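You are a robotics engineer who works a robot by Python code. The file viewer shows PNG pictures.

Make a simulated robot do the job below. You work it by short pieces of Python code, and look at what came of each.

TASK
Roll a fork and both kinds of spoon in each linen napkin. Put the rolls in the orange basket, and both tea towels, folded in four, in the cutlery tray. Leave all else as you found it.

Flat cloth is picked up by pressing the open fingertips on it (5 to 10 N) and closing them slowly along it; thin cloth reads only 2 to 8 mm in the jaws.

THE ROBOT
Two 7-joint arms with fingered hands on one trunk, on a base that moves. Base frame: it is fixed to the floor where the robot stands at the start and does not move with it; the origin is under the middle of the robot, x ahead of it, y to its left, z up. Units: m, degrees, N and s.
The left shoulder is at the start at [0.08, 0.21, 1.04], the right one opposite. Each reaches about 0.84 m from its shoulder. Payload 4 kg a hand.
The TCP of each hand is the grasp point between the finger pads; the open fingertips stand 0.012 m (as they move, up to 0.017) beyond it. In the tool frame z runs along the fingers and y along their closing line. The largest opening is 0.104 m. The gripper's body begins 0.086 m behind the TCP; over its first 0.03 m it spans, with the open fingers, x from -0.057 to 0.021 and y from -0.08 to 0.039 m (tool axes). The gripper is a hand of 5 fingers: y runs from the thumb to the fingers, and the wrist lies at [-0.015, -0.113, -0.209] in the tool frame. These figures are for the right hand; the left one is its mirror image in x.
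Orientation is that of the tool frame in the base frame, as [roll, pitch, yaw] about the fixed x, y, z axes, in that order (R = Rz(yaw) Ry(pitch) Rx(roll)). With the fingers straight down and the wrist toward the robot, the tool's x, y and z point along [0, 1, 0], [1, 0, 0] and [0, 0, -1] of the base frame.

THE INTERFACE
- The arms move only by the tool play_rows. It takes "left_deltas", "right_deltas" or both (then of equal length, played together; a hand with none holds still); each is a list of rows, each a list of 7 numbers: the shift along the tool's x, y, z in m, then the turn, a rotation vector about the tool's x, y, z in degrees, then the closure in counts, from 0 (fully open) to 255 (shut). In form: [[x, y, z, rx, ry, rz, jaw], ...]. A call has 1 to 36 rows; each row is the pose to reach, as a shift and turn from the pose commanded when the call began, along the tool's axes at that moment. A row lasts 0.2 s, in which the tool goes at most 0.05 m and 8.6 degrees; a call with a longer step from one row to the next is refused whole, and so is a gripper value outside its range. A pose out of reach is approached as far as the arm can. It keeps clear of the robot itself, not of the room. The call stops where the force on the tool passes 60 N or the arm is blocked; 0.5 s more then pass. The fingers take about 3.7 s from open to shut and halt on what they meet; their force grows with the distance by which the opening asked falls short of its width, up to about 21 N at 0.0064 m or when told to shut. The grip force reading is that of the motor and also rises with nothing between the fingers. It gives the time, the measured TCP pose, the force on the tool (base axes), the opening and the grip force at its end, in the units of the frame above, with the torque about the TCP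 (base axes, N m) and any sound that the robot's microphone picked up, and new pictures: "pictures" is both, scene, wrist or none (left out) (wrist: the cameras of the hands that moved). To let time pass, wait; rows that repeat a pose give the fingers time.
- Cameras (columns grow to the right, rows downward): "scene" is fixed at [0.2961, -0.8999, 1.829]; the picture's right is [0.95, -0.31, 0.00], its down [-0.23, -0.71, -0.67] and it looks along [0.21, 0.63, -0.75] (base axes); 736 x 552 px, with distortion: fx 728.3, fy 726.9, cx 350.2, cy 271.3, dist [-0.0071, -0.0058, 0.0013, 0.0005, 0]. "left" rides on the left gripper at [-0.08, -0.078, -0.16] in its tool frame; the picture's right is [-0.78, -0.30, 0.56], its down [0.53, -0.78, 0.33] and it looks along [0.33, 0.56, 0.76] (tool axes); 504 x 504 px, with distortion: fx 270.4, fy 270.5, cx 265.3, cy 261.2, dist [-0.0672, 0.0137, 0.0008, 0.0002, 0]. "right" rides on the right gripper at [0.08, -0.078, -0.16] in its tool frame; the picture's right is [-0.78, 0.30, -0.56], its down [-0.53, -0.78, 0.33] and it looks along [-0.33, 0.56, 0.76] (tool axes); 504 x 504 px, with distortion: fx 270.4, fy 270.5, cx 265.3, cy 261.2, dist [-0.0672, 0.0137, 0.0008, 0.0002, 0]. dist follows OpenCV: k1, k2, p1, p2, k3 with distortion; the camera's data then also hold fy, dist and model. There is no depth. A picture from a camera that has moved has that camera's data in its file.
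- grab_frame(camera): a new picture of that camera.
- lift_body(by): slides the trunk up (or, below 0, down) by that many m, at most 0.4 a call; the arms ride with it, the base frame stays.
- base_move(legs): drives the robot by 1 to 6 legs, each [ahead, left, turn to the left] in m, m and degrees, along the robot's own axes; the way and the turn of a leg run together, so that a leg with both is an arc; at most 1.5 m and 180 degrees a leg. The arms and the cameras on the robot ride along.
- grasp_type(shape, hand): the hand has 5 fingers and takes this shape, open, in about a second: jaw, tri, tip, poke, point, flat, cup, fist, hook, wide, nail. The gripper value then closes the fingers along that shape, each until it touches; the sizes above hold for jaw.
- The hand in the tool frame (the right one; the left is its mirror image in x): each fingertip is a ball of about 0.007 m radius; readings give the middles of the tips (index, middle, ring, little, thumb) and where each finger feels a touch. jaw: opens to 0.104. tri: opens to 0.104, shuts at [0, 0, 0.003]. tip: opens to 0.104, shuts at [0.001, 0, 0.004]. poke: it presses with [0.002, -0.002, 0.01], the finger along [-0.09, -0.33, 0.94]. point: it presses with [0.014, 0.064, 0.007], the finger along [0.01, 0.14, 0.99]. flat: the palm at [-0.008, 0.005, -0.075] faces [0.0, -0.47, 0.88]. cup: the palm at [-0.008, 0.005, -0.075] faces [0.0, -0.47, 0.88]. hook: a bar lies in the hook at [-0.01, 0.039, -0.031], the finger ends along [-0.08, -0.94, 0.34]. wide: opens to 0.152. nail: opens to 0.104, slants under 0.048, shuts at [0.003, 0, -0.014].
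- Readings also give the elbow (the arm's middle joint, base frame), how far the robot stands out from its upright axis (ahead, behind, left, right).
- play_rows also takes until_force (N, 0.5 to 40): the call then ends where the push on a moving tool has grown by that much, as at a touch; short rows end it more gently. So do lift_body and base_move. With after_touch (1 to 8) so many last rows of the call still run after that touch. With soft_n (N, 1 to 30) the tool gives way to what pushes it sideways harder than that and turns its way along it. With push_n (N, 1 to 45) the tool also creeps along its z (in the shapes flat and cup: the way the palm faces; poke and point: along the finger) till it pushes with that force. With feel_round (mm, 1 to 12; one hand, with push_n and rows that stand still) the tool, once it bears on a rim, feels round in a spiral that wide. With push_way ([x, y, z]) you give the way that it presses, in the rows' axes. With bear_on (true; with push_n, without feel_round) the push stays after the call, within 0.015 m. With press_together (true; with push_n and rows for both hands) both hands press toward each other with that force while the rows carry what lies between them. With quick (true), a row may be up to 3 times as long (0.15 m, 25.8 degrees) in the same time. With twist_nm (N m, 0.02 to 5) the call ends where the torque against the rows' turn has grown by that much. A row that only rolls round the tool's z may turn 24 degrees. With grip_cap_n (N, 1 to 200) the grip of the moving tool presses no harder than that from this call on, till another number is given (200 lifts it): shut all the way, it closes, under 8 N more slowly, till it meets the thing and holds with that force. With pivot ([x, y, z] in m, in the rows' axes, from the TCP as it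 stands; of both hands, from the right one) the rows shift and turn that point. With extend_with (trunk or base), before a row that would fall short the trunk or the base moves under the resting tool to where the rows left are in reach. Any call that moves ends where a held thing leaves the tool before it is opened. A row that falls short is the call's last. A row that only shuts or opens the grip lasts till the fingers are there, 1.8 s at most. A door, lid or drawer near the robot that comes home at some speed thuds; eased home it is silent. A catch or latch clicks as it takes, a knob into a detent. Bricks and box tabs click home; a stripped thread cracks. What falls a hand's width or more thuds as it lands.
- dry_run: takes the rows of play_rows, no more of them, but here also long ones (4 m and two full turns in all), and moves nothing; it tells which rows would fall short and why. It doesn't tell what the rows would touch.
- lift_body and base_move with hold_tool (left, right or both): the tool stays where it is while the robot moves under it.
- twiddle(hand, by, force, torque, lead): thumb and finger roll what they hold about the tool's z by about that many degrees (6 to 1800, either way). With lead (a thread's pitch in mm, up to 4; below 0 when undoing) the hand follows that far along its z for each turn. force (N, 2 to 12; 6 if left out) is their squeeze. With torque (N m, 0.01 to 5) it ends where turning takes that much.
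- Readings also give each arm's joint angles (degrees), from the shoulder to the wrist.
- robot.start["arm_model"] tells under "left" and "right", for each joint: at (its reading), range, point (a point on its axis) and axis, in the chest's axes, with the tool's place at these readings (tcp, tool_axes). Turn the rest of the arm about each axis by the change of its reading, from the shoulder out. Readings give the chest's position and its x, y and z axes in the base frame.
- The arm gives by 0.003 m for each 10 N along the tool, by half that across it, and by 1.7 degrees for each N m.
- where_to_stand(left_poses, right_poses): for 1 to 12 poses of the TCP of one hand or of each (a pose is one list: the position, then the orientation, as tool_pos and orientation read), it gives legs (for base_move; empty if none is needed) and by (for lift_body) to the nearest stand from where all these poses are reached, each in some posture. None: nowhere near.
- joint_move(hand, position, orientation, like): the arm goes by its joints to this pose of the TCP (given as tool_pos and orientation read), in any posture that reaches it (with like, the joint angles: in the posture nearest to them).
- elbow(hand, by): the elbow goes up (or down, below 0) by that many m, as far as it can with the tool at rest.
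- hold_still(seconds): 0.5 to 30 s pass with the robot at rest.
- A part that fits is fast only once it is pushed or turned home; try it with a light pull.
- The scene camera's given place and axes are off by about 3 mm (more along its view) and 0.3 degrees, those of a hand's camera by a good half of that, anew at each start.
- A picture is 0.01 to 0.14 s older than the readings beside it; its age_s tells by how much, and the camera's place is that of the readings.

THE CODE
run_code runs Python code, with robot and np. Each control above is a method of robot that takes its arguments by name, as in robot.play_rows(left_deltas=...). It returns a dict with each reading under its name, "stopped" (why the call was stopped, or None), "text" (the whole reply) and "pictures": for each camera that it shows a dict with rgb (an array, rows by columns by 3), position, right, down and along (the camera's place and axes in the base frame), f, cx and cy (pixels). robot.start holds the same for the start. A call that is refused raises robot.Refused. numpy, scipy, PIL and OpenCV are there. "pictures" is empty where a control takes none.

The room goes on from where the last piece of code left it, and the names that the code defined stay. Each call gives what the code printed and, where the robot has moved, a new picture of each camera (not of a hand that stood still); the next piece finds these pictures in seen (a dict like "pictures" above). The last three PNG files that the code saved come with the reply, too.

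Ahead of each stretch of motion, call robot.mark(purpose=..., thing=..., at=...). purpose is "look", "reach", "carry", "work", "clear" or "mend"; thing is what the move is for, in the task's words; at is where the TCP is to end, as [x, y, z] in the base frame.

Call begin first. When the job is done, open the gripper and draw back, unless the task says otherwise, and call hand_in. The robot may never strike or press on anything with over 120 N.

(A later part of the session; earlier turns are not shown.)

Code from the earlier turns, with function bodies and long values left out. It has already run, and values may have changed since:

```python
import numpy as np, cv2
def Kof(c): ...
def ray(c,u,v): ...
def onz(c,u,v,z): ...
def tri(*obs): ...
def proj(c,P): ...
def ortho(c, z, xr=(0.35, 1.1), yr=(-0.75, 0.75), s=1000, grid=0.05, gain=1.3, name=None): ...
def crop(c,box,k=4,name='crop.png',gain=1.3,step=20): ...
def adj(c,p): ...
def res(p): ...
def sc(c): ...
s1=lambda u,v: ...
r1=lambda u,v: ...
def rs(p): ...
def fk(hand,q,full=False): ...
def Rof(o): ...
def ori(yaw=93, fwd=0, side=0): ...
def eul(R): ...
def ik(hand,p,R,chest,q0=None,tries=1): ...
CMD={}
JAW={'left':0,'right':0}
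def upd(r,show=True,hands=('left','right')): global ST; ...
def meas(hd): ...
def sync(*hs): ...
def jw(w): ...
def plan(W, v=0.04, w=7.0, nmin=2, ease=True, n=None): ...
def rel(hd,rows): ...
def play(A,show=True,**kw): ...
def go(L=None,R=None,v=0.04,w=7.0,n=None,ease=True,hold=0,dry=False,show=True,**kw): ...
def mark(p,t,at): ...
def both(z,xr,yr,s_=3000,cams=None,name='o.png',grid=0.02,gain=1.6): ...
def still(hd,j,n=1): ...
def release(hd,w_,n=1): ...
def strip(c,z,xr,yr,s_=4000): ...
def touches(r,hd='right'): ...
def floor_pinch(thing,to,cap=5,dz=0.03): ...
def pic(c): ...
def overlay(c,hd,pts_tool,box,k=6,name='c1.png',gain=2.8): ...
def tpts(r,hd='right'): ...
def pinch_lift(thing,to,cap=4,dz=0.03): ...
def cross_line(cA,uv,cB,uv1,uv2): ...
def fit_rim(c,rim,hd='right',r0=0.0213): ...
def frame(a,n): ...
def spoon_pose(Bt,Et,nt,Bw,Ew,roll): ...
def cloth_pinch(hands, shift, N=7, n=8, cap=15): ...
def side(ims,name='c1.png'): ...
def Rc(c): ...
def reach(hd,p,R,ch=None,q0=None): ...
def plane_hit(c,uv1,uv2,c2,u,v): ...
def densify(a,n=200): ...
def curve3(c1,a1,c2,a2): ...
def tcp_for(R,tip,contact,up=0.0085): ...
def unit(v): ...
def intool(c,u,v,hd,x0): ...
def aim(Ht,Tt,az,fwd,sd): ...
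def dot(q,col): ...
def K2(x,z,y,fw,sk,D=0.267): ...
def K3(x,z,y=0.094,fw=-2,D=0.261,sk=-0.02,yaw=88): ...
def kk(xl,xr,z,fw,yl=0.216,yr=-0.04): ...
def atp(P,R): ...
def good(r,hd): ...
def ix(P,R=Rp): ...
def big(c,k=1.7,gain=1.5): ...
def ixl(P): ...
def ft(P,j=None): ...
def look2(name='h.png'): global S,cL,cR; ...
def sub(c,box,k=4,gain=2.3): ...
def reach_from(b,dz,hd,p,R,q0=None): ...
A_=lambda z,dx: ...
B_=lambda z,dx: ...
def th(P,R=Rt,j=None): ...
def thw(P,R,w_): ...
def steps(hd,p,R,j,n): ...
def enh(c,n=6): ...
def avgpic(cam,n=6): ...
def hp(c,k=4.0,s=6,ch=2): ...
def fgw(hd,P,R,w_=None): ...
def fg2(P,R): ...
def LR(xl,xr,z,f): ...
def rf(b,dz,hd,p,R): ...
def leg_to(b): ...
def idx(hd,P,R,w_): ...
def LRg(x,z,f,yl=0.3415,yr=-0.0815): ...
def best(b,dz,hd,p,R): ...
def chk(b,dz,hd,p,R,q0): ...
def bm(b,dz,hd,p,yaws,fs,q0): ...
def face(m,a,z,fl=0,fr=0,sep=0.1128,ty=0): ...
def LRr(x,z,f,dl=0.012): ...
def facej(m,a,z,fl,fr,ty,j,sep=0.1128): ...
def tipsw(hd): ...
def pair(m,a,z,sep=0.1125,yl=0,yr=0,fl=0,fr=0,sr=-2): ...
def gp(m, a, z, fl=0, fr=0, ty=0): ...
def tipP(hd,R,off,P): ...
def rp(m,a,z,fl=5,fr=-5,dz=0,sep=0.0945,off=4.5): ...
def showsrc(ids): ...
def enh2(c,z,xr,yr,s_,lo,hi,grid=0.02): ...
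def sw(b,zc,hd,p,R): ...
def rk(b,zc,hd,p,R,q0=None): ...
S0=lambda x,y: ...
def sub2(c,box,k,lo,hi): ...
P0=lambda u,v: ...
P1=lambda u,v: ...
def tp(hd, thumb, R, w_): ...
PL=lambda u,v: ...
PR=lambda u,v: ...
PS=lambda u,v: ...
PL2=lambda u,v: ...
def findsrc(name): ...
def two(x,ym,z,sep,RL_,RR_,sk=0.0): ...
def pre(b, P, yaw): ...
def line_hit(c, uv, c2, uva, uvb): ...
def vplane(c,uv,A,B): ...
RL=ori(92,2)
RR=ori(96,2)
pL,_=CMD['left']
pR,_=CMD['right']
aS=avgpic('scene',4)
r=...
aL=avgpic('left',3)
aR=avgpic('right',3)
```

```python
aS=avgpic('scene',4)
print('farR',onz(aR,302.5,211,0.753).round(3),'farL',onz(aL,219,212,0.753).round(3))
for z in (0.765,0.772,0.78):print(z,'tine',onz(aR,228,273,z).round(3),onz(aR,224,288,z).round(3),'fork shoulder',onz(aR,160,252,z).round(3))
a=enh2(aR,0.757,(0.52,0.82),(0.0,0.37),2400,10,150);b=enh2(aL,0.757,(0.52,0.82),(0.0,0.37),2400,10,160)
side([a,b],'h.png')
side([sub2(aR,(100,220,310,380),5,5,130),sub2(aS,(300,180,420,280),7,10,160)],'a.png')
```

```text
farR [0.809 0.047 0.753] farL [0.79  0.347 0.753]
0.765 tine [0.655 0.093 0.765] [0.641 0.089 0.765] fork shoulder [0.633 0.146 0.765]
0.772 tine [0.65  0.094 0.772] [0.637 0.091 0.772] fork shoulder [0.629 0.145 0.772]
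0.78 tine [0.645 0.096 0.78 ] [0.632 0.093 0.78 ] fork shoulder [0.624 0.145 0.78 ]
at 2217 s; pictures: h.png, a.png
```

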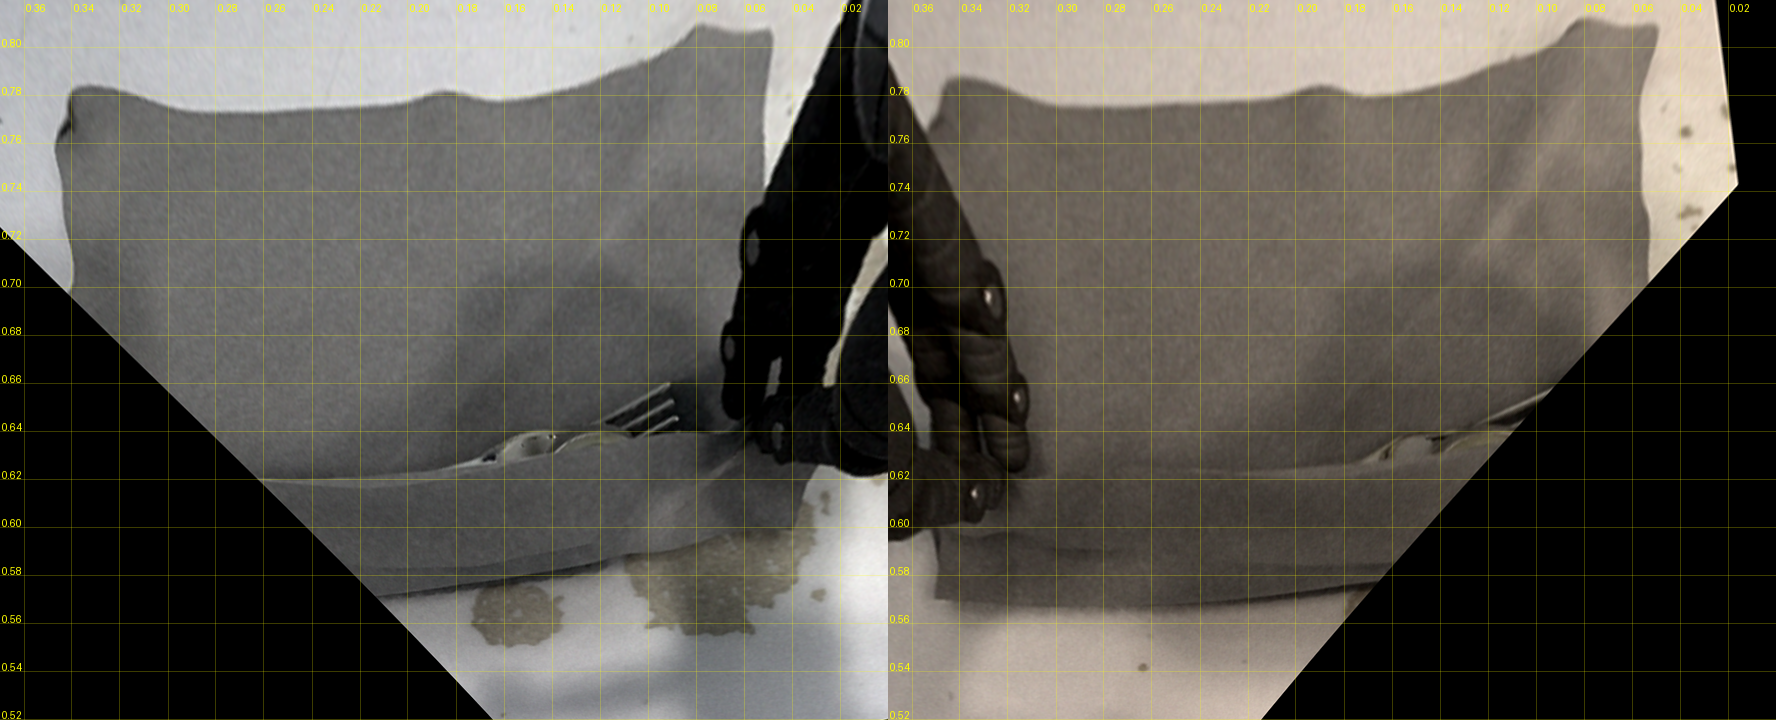

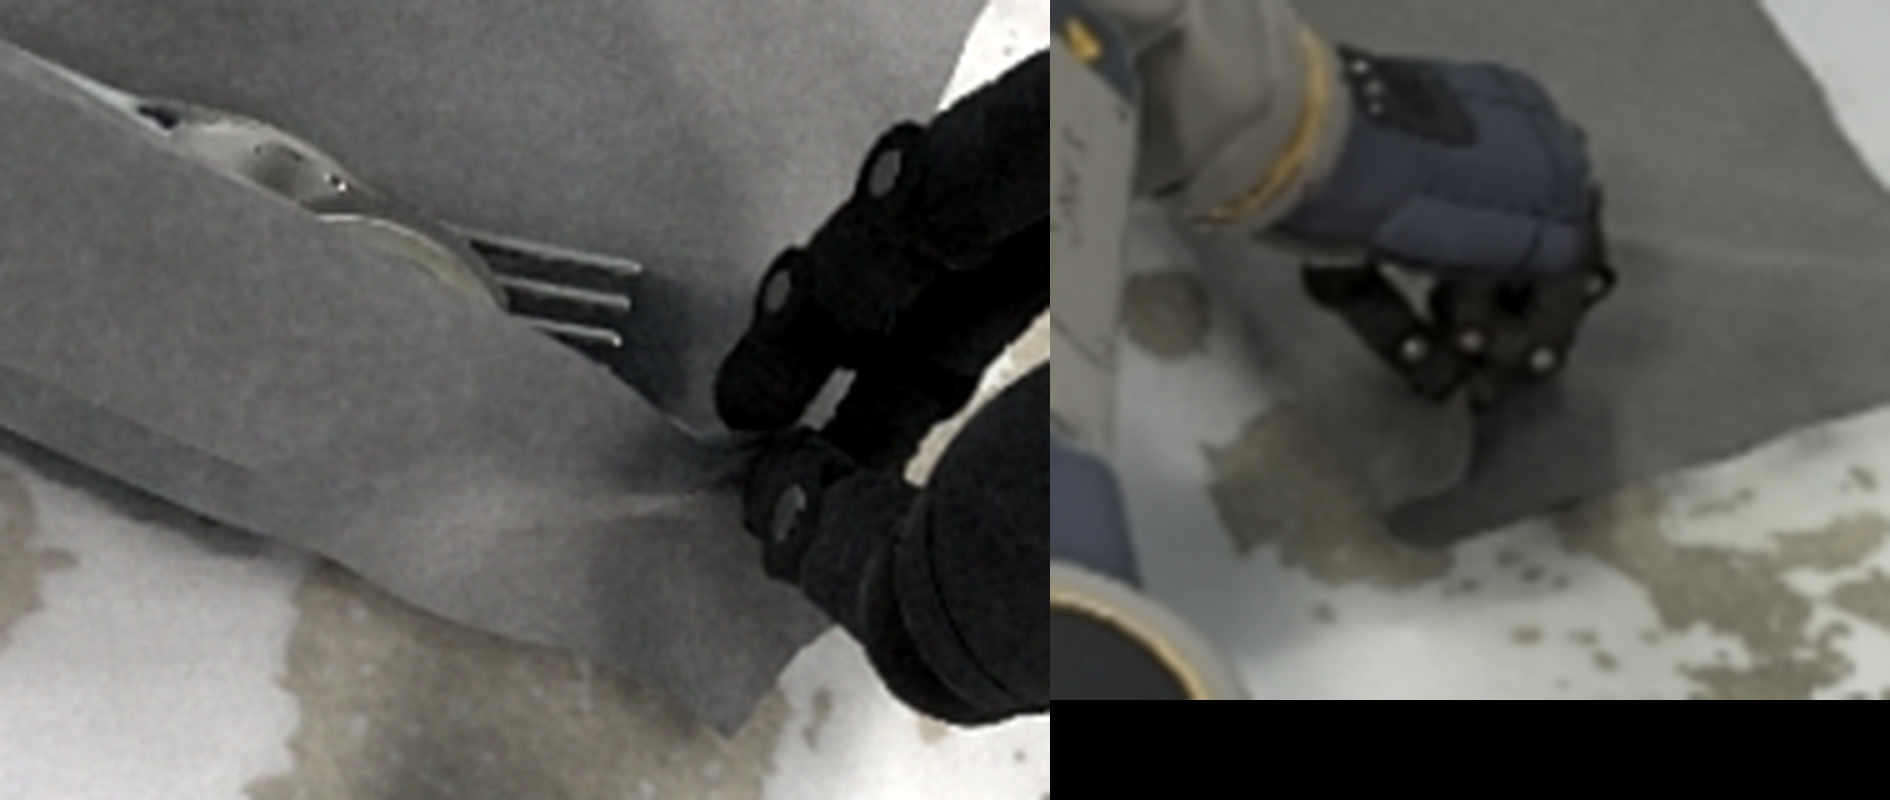

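```python
RL=ori(86,3);RR=ori(96,3)
mark('work','linen napkin',[0.640,0.066,0.784])
r=go(L=[((0.616,0.313,0.775),RL,255)],R=[((0.640,0.066,0.784),RR,255)],v=0.006);sync()
mark('clear','linen napkin',[0.62,0.065,0.835])
pL,_=CMD['left'];pR,_=CMD['right']
r=play({'left':[(pL+[0.003*i,0,0],RL,jw(0.008*i)) for i in range(1,5)],'right':[(pR+[0.003*i,-0.0005*i,0.001*i],RR,jw(0.008*i)) for i in range(1,5)]},show=False)
pL,_=CMD['left'];pR,_=CMD['right']
r=go(L=[(pL+[0,0,0.03],RL,jw(0.036)),((0.605,0.305,0.83),ori(80,2),jw(0.03))],R=[(pR+[0,0,0.028],RR,jw(0.036)),((0.615,0.070,0.835),ori(100,2),jw(0.03))],v=0.015)
aL=avgpic('left',4);aR=avgpic('right',4);aS=avgpic('scene',4)
side([big(aL,1.8,1.4),big(aR,1.8,1.4)],'h.png')
a=enh2(aR,0.765,(0.52,0.82),(0.0,0.37),2400,10,150);b=enh2(aL,0.765,(0.52,0.82),(0.0,0.37),2400,10,160)
side([a,b],'a.png')
```

```text
t 2218.1 stopped: None
  left [0.6159, 0.313, 0.7747] [177.2, -0.1, 85.6] F [-1.8, 0.1, 1.0] w 0.007 gf 16.0 q [61.4, 35.2, -73.5, 97.5, 24.6, -67.0, 15.6] el [0.227, 0.441, 0.883]
  right [0.6398, 0.0659, 0.7841] [177.1, -0.2, 96.0] F [-2.5, 1.4, -1.3] w 0.0044 gf 15.7 q [19.3, 68.1, -96.1, 84.5, 30.4, -66.1, 72.9] el [0.421, -0.247, 1.021]
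  > left joints allow a turn about the tool's z of: [180.0, -90.0]
  > right joints allow a turn about the tool's z of: [110.0, -140.0]
  > stops so far: 1, the hardest at 63 N
t 2221.2 stopped: None
  left [0.605, 0.3049, 0.8297] [177.7, 0.4, 80.3] F [0.5, -0.5, -0.5] w 0.0312 gf 0.2 q [60.2, 41.9, -70.0, 103.4, 34.0, -74.7, 13.8] el [0.244, 0.463, 0.904]
  right [0.6153, 0.0703, 0.835] [178.1, -0.1, 99.9] F [-1.8, 0.3, -0.7] w 0.0304 gf 0.1 q [21.2, 73.6, -93.2, 92.9, 37.3, -71.3, 69.6] el [0.425, -0.258, 1.048]
  > left joints allow a turn about the tool's z of: [180.0, -70.0]
  > right joints allow a turn about the tool's z of: [140.0, -160.0]
  > stops so far: 1, the hardest at 63 N
at 2221 s; pictures: scene, right, left, h.png, a.png
```

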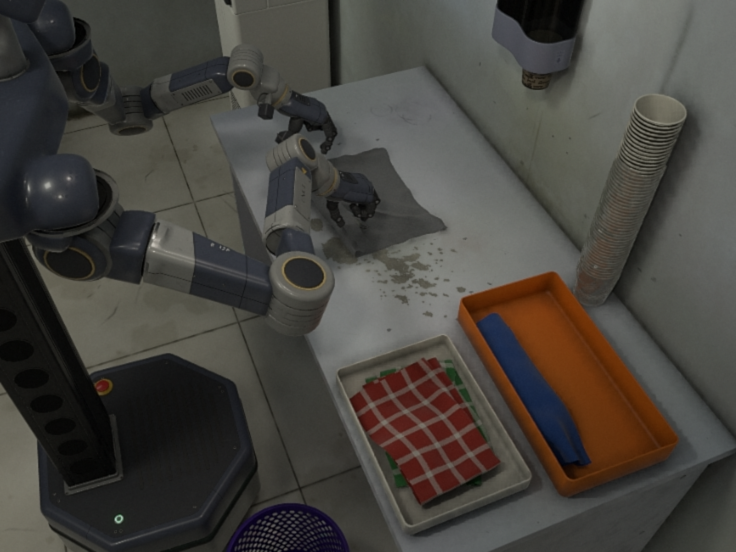

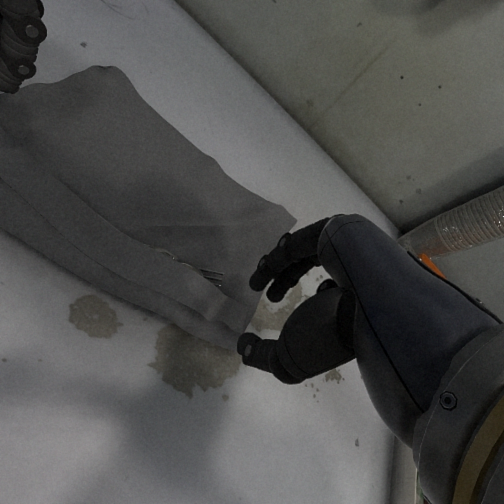

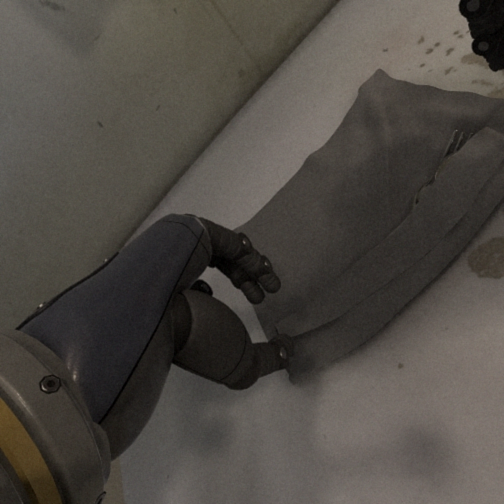

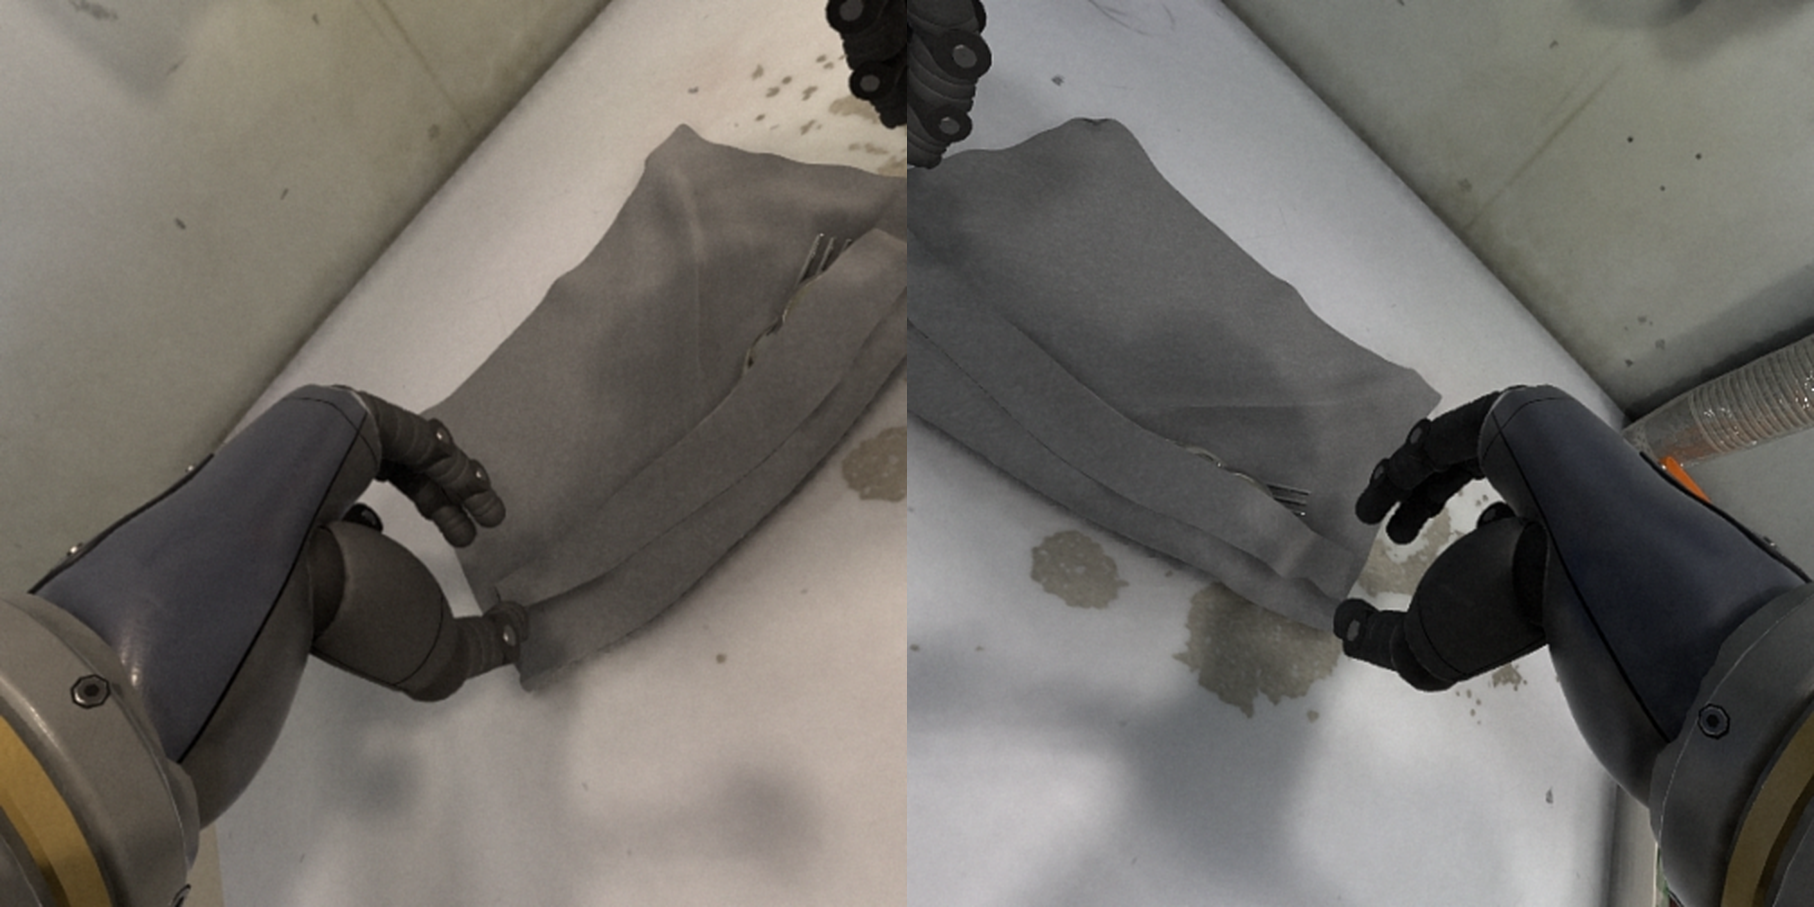

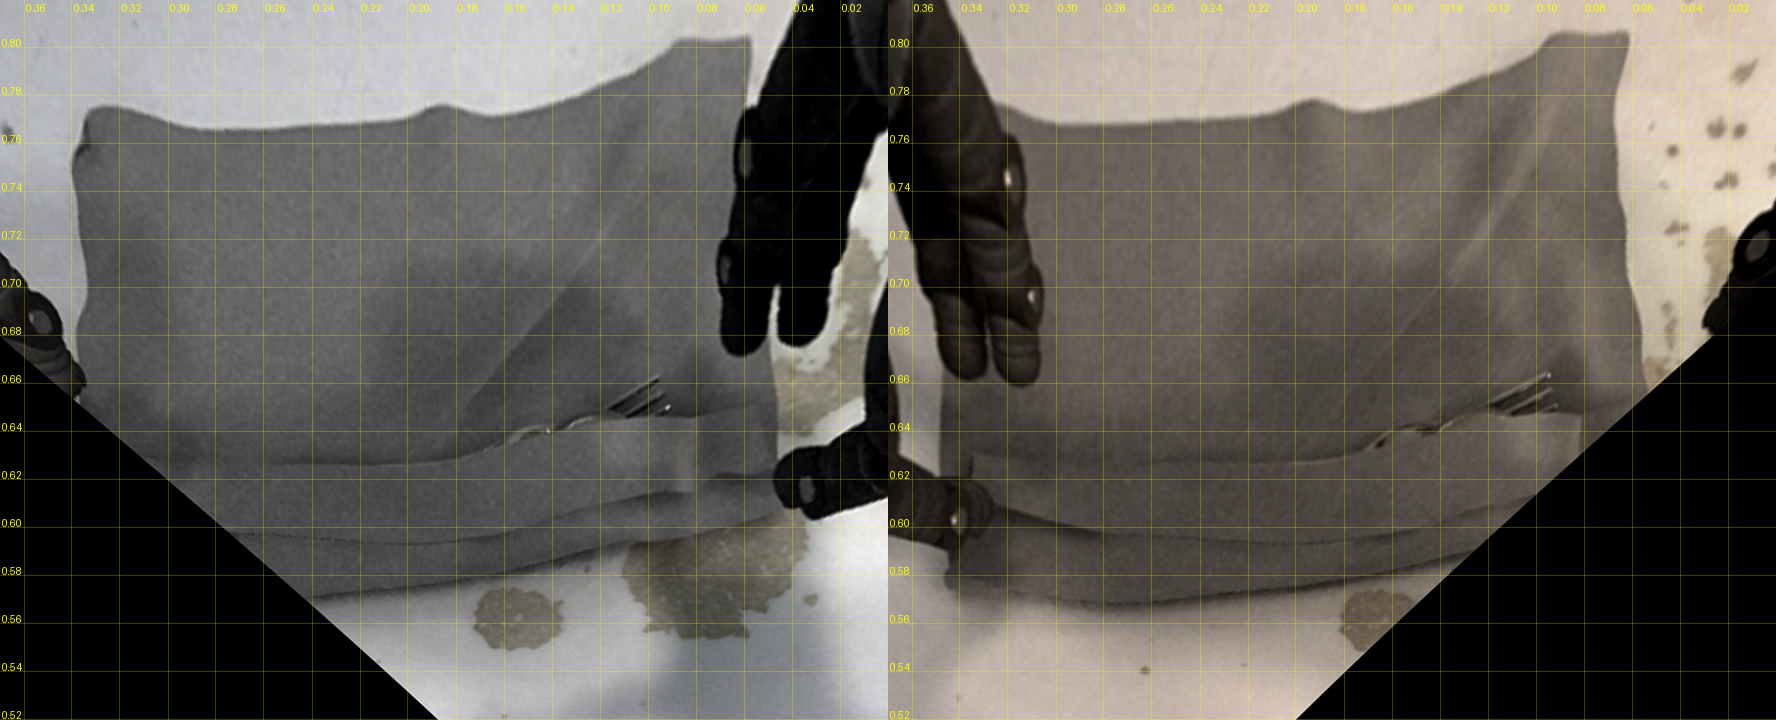

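```python
a=enh2(aR,0.753,(0.68,0.84),(0.02,0.38),2600,10,170);b=enh2(aL,0.753,(0.68,0.84),(0.02,0.38),2600,10,180)
side([a,b],'a.png')
side([sub2(aR,(100,220,290,360),5,15,120),sub2(aL,(370,90,504,230),5,15,140)],'h.png')
print(tri((aR,223,274),(aL,456.5,131)))
```

```text
(array([0.6622, 0.0954, 0.7653]), [0.0001, 0.0001])
at 2221 s; pictures: a.png, h.png
```

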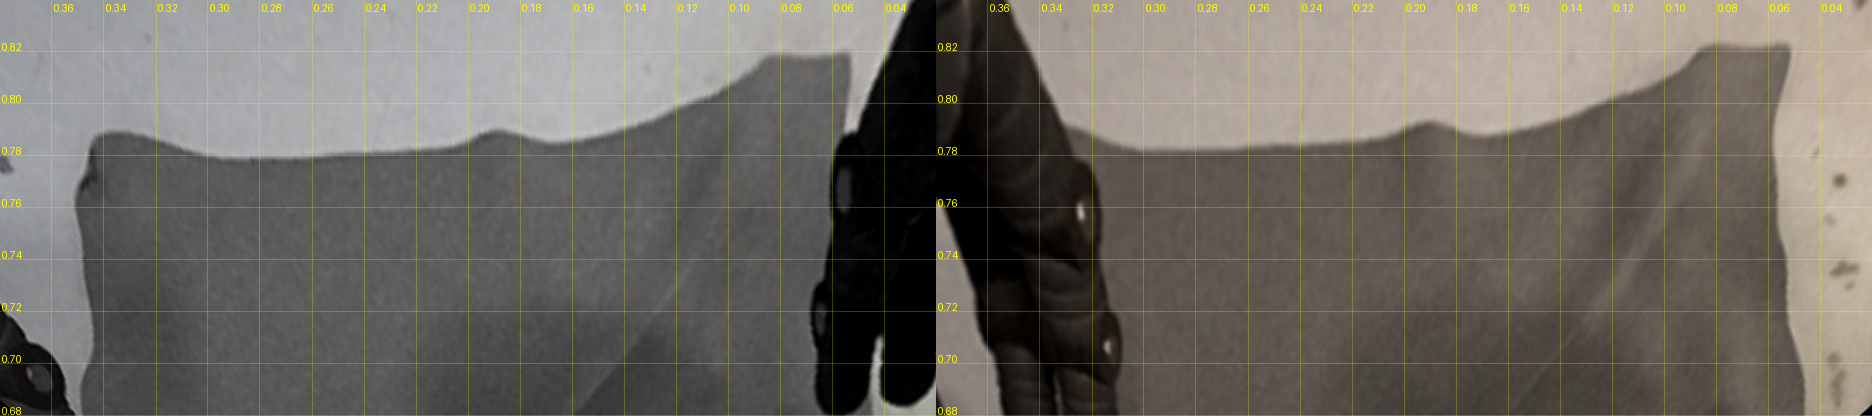

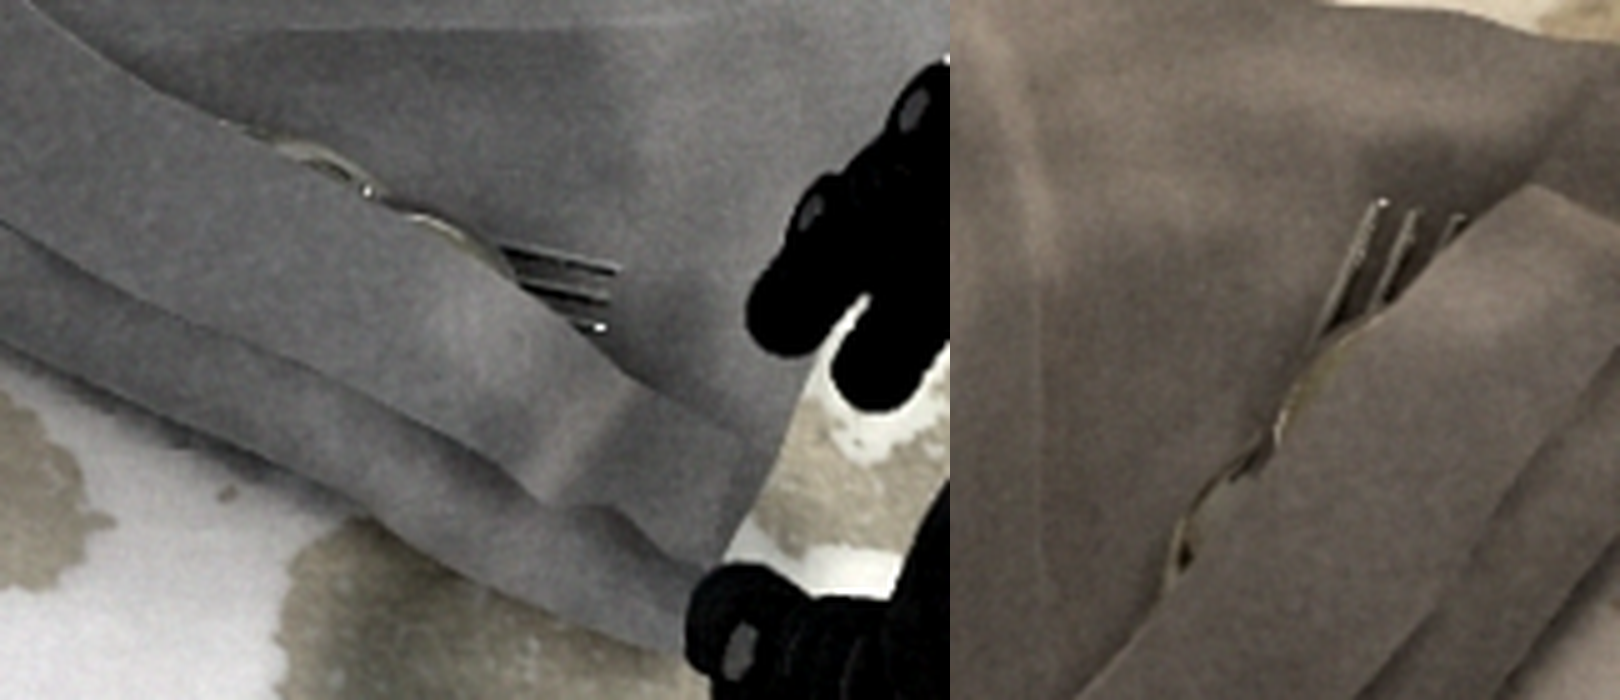

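```python
RL=ori(87,0.5);RR=ori(96,0.5)
pL=np.array([0.7735,0.314,0.766])-RL.apply([0,0.0295,0]);pR=np.array([0.8075,0.080,0.766])-RR.apply([0,0.0295,0])
mark('reach','linen napkin',pR.tolist())
Lw=[((0.69,0.312,0.82),ori(84,1),jw(0.045)),(pL+[-0.005,0,0.018],RL,jw(0.045)),(pL,RL,jw(0.045))]
Rw=[((0.715,0.074,0.825),ori(98,1),jw(0.045)),(pR+[-0.005,0,0.018],RR,jw(0.045)),(pR,RR,jw(0.045))]
d=go(L=Lw,R=Rw,v=0.02,dry=True)
if 'every row' in d['text']:
    r=go(L=Lw,R=Rw,v=0.02)
    print(tipsw('left'),tipsw('right'))
    aL=avgpic('left',3);aR=avgpic('right',3)
    side([big(aL,1.8,1.4),big(aR,1.8,1.4)],'h.png')
```

```text
12 rows; every row is in reach
left fingertips at the last pose, as now bent (base frame): [[0.766, 0.306, 0.762], [0.766, 0.322, 0.762], [0.738, 0.341, 0.821], [0.737, 0.352, 0.828], [0.721, 0.317, 0.763]]
right fingertips at the last pose, as now bent (base frame): [[0.8, 0.089, 0.762], [0.802, 0.071, 0.762], [0.773, 0.052, 0.822], [0.774, 0.041, 0.827], [0.755, 0.075, 0.762]]
t 2224.1 stopped: None
  left [0.744, 0.3161, 0.7658] [179.5, 0.3, 87.2] F [-1.1, 0.3, 2.1] w 0.0449 gf 0.0 q [35.3, 53.0, -61.5, 62.9, 35.2, -57.0, 16.0] el [0.343, 0.434, 0.943]
  right [0.7787, 0.0768, 0.7658] [179.5, 0.4, 96.0] F [-1.3, 0.3, -0.1] w 0.0431 gf 0.2 q [-0.5, 71.8, -87.0, 38.1, 48.8, -48.3, 46.7] el [0.448, -0.153, 1.036]
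  > left joints allow a turn about the tool's z of: [70.0, -90.0]
  > right joints allow a turn about the tool's z of: [40.0, -50.0]
  > stops so far: 1, the hardest at 63 N
[[0.7744, 0.3059, 0.7623], [0.7731, 0.3232, 0.761], [0.7132, 0.3189, 0.7625]] [[0.8084, 0.0883, 0.7622], [0.8103, 0.0706, 0.7622], [0.7489, 0.0722, 0.7633]]
at 2224 s; pictures: scene, right, left, h.png
```

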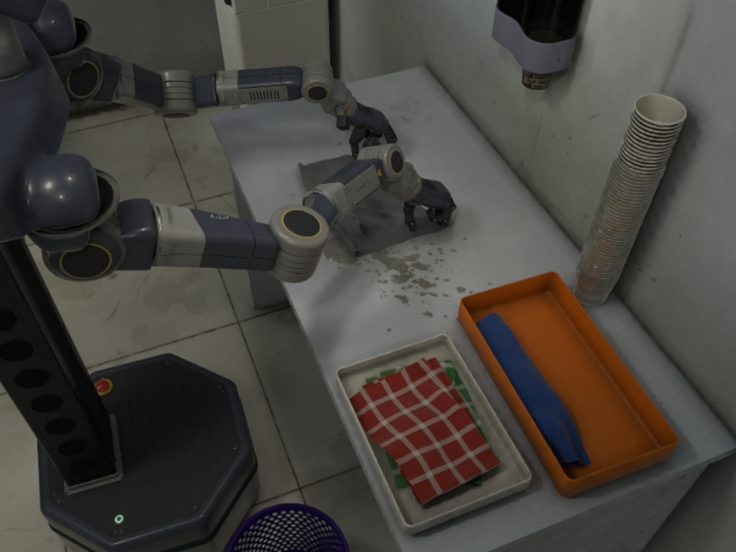

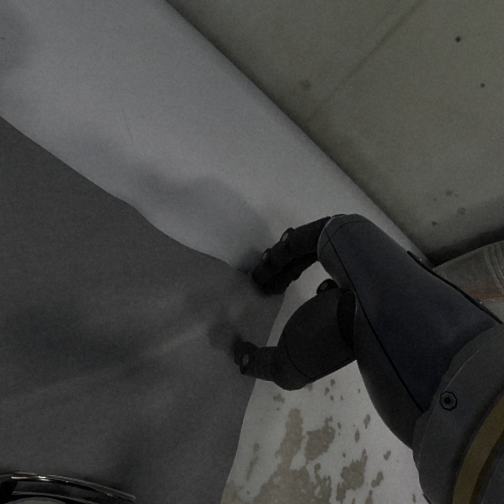

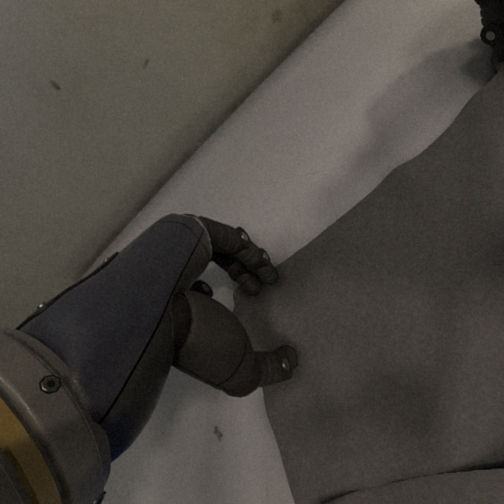

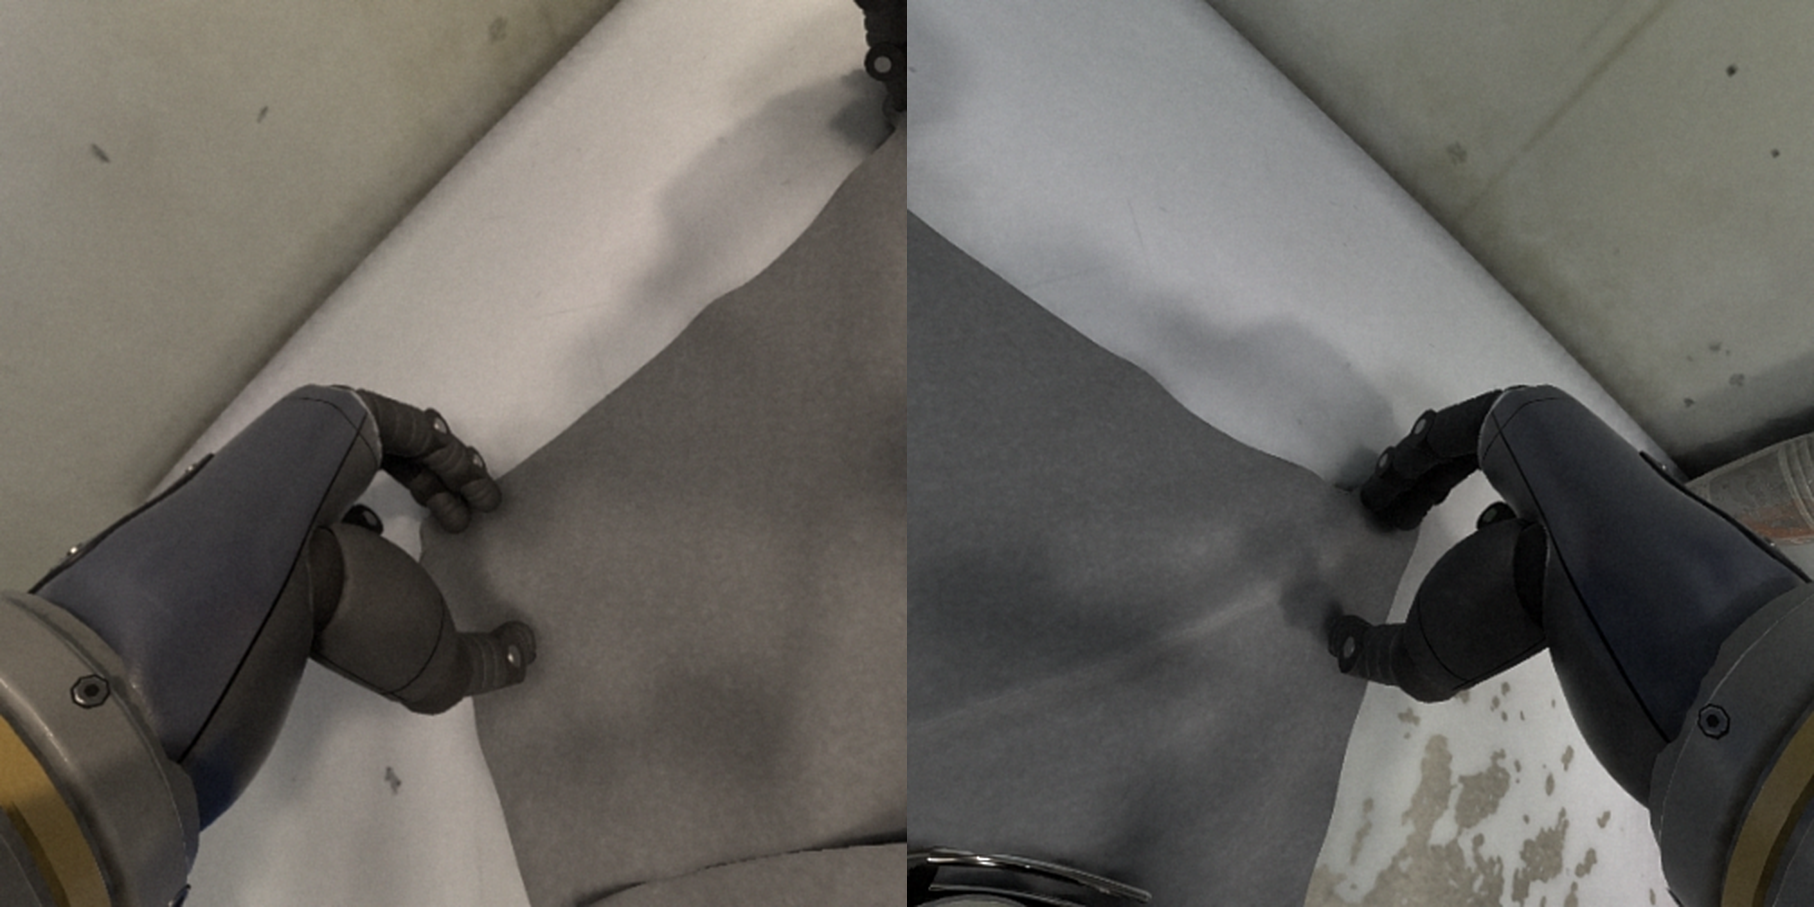

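```python
for uv in [(200,253),(222,259),(235,268),(248,272),(280,305),(270,335),(250,400)]:print(uv,onz(aR,*uv,0.753).round(3),onz(aR,*uv,0.758).round(3))
for uv in [(280,262),(300,250),(234,292),(238,315),(262,390)]:print(uv,onz(aL,*uv,0.753).round(3))
aS=avgpic('scene',4)
side([sub2(aR,(190,220,320,350),6,10,150),sub2(aS,(390,170,470,250),9,20,170)],'h.png')
```

```text
(200, 253) [0.794 0.134 0.753] [0.791 0.134 0.758]
(222, 259) [0.801 0.118 0.753] [0.798 0.118 0.758]
(235, 268) [0.802 0.105 0.753] [0.799 0.106 0.758]
(248, 272) [0.807 0.094 0.753] [0.804 0.096 0.758]
(280, 305) [0.801 0.056 0.753] [0.798 0.059 0.758]
(270, 335) [0.774 0.054 0.753] [0.772 0.057 0.758]
(250, 400) [0.727 0.049 0.753] [0.726 0.052 0.758]
(280, 262) [0.783 0.298 0.753]
(300, 250) [0.781 0.279 0.753]
(234, 292) [0.786 0.348 0.753]
(238, 315) [0.765 0.352 0.753]
(262, 390) [0.703 0.351 0.753]
at 2224 s; pictures: h.png
```

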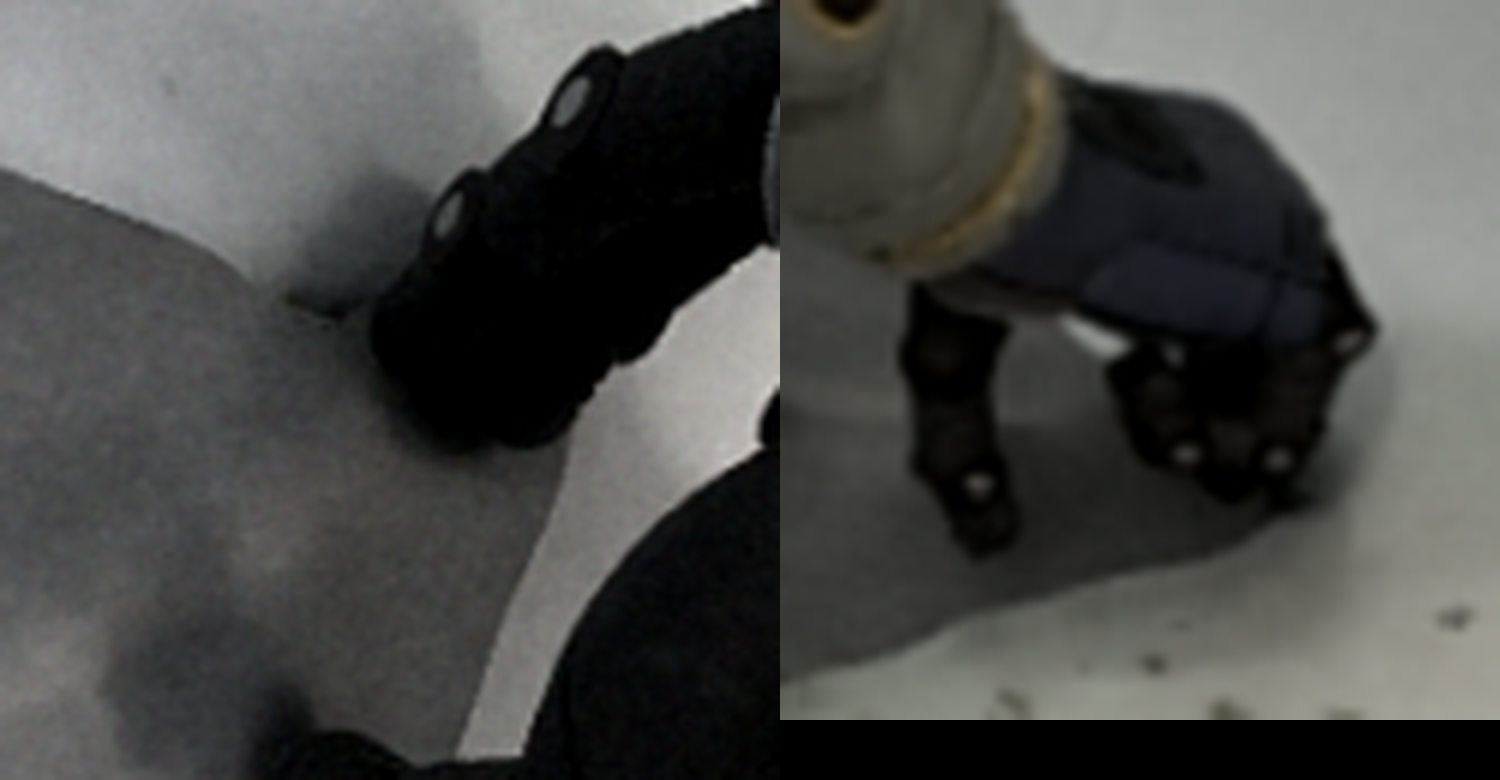

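```python
pR=CMD['right'][0]+[-0.007,-0.001,-0.001];pL=CMD['left'][0]+[-0.001,0,-0.001]
r=play({'left':[(pL,RL,JAW['left'])],'right':[(pR,RR,JAW['right'])]},show=False)
mark('work','linen napkin',[0.75,0.073,0.762])
r=cloth_pinch(['left','right'],{'left':RL.apply([0,-0.0225,0]),'right':RR.apply([0,-0.0225,0])},N=10,n=11,cap=16)
print(good(r,'left'),good(r,'right'))
aL=avgpic('left',3);aR=avgpic('right',3)
side([big(aL,1.8,1.4),big(aR,1.8,1.4)],'h.png')
```

```text
t 2226.5 stopped: None
  left [0.7427, 0.315, 0.7624] [179.5, 0.3, 87.2] F [-1.7, -0.2, 10.1] w 0.0455 gf 0.0 q [34.9, 52.6, -61.4, 62.0, 35.0, -56.4, 15.9] el [0.344, 0.432, 0.942]
  right [0.772, 0.0759, 0.7625] [179.3, 0.3, 96.1] F [-1.6, 0.9, 10.3] w 0.0451 gf 0.1 q [0.3, 70.9, -87.1, 39.7, 47.5, -48.3, 47.8] el [0.4469, -0.157, 1.032]
  > left_mean force: [-1.42, -0.47, 5.29]
  > left_touch: [-, -, -, -, [-0.0023, -0.0349, 0.0113]]
  > right_mean force: [-1.82, 1.16, 6.96]
  > left joints allow a turn about the tool's z of: [70.0, -90.0]
  > right joints allow a turn about the tool's z of: [40.0, -50.0]
  > stops so far: 1, the hardest at 63 N
t 2229.6 stopped: None
  left [0.7212, 0.3159, 0.7608] [178.9, 0.4, 87.2] F [1.3, 0.1, 9.2] w 0.0088 gf 16.7 q [39.1, 49.0, -62.4, 68.8, 32.4, -58.1, 16.7] el [0.323, 0.437, 0.927]
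  right [0.7511, 0.0739, 0.7613] [178.7, 0.1, 96.0] F [1.0, 1.1, 11.2] w 0.0099 gf 16.0 q [4.6, 69.7, -88.5, 48.8, 42.7, -50.9, 53.6] el [0.442, -0.178, 1.026]
  > left_mean force: [1.34, -0.11, 10.94]
  > right_mean force: [0.87, 1.39, 11.45]
  > left joints allow a turn about the tool's z of: [80.0, -100.0]
  > right joints allow a turn about the tool's z of: [50.0, -70.0]
  > stops so far: 1, the hardest at 63 N
left [[-0.0085, 0.0094, 0.0022], [0.0085, 0.008, 0.0025], [0.0254, -0.0039, -0.0648], [0.0372, -0.0057, -0.0718], [-0.0021, -0.0035, -0.0006]]
right [[0.0085, 0.0098, 0.003], [-0.0091, 0.009, 0.0019], [-0.0253, -0.0037, -0.0654], [-0.0371, -0.0048, -0.0713], [0.0008, -0.0058, -0.0003]]
(0.0147, 0.0147) (0.0177, 0.0177)
at 2230 s; pictures: scene, right, left, h.png
```

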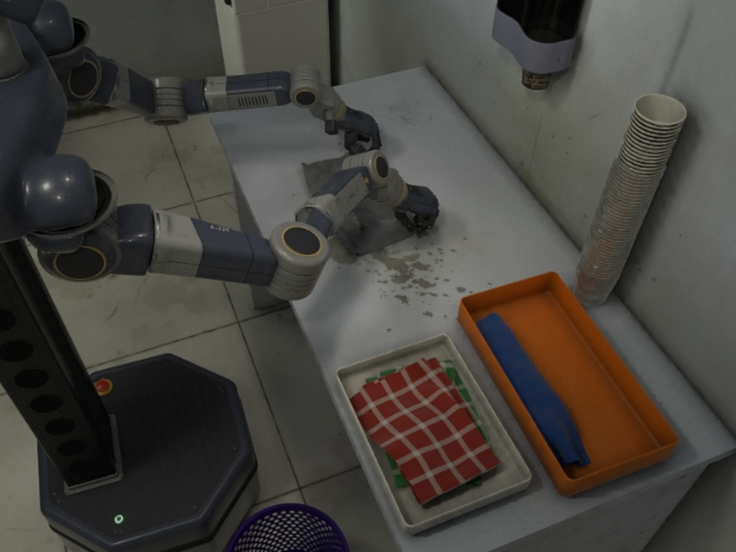

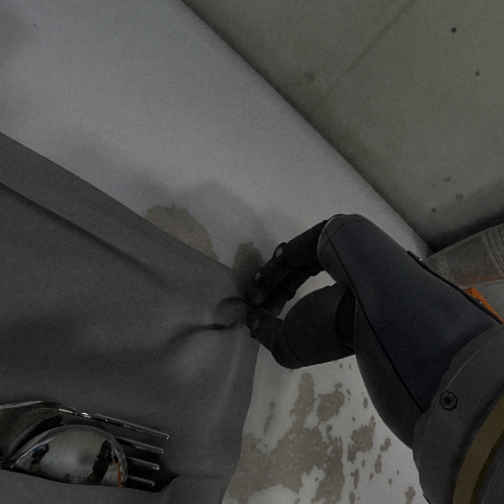

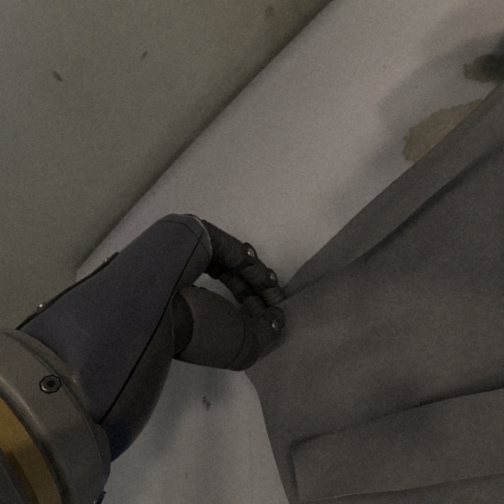

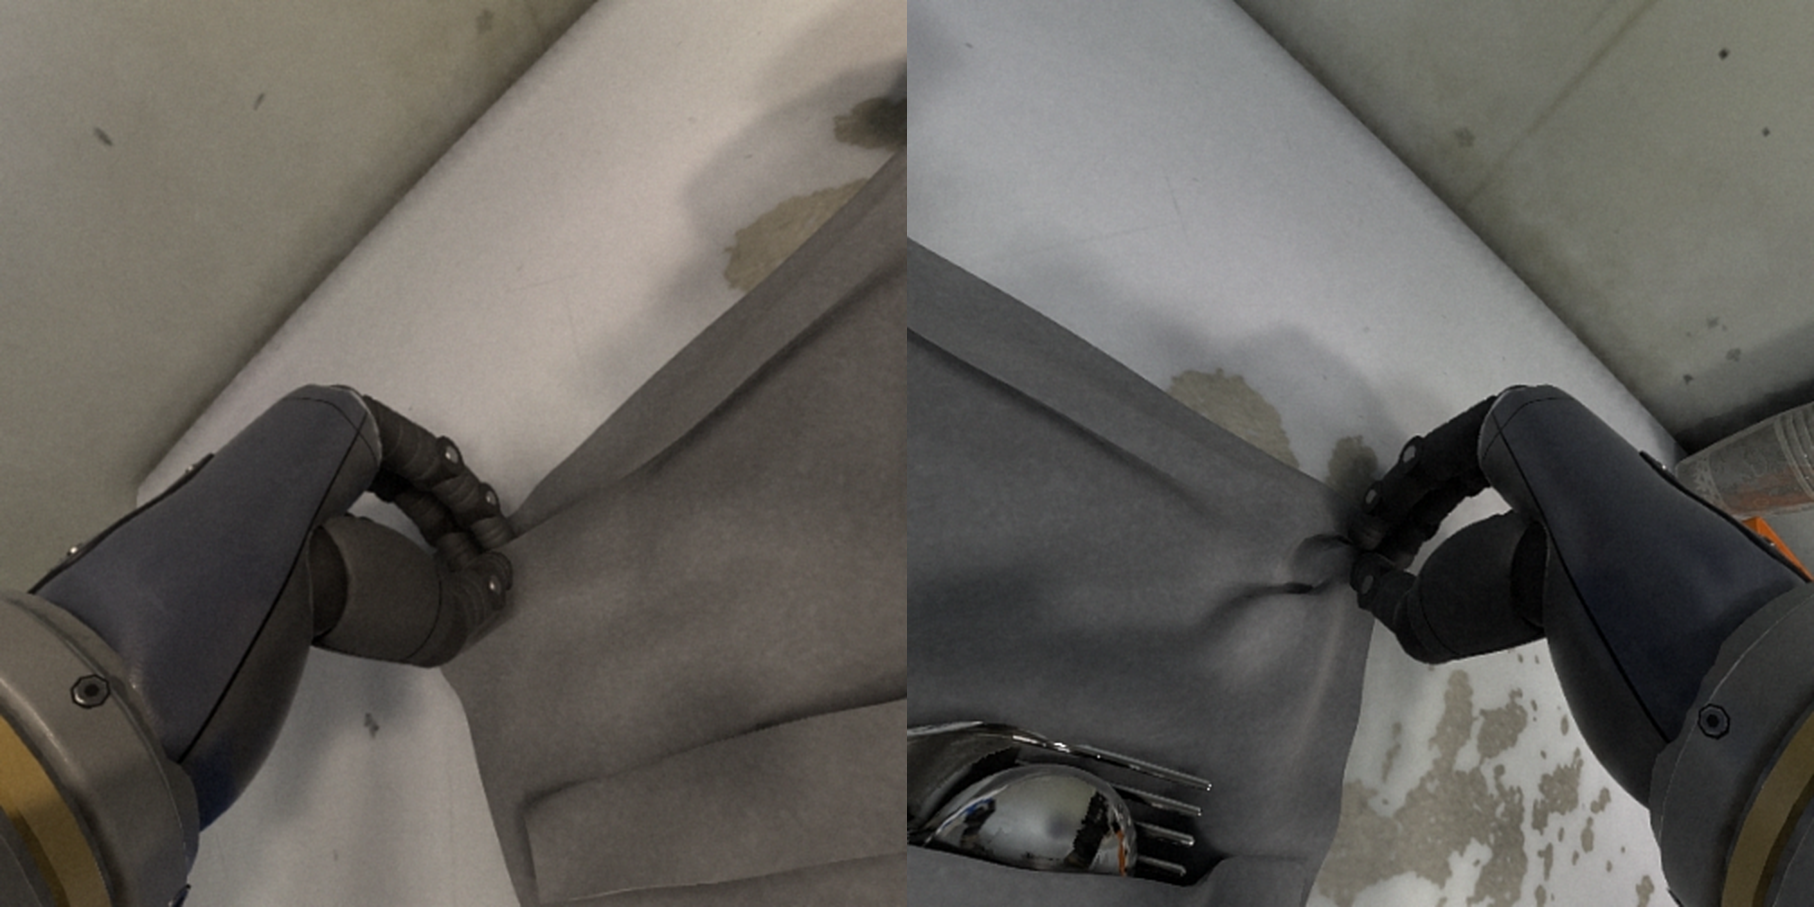

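```python
sync()
for z in (0.766,0.775,0.785):print(z,'tines',onz(aR,168,437,z).round(3),onz(aR,155,484,z).round(3),'apex',onz(aR,80,485,z).round(3),'spoon far',onz(aR,70,426,z).round(3))
for z in (0.757,0.765):print(z,'apexL',onz(aL,296,442,z).round(3),onz(aL,400,407,z).round(3),onz(aL,500,389,z).round(3),'hemL',onz(aL,302,502,z).round(3),onz(aL,500,475,z).round(3))
aS=avgpic('scene',4)
side([sub2(aR,(0,330,280,504),4,5,130),sub2(aS,(290,140,460,280),5,20,170)],'h.png')
```

```text
0.766 tines [0.66  0.092 0.766] [0.641 0.087 0.766] apex [0.63  0.117 0.766] spoon far [0.647 0.134 0.766]
0.775 tines [0.66  0.096 0.775] [0.642 0.091 0.775] apex [0.632 0.119 0.775] spoon far [0.647 0.135 0.775]
0.785 tines [0.66  0.099 0.785] [0.643 0.095 0.785] apex [0.634 0.12  0.785] spoon far [0.648 0.136 0.785]
0.757 apexL [0.643 0.334 0.757] [0.638 0.271 0.757] [0.628 0.228 0.757] hemL [0.615 0.343 0.757] [0.601 0.248 0.757]
0.765 apexL [0.642 0.329 0.765] [0.638 0.269 0.765] [0.628 0.228 0.765] hemL [0.616 0.338 0.765] [0.603 0.248 0.765]
at 2230 s; pictures: h.png
```

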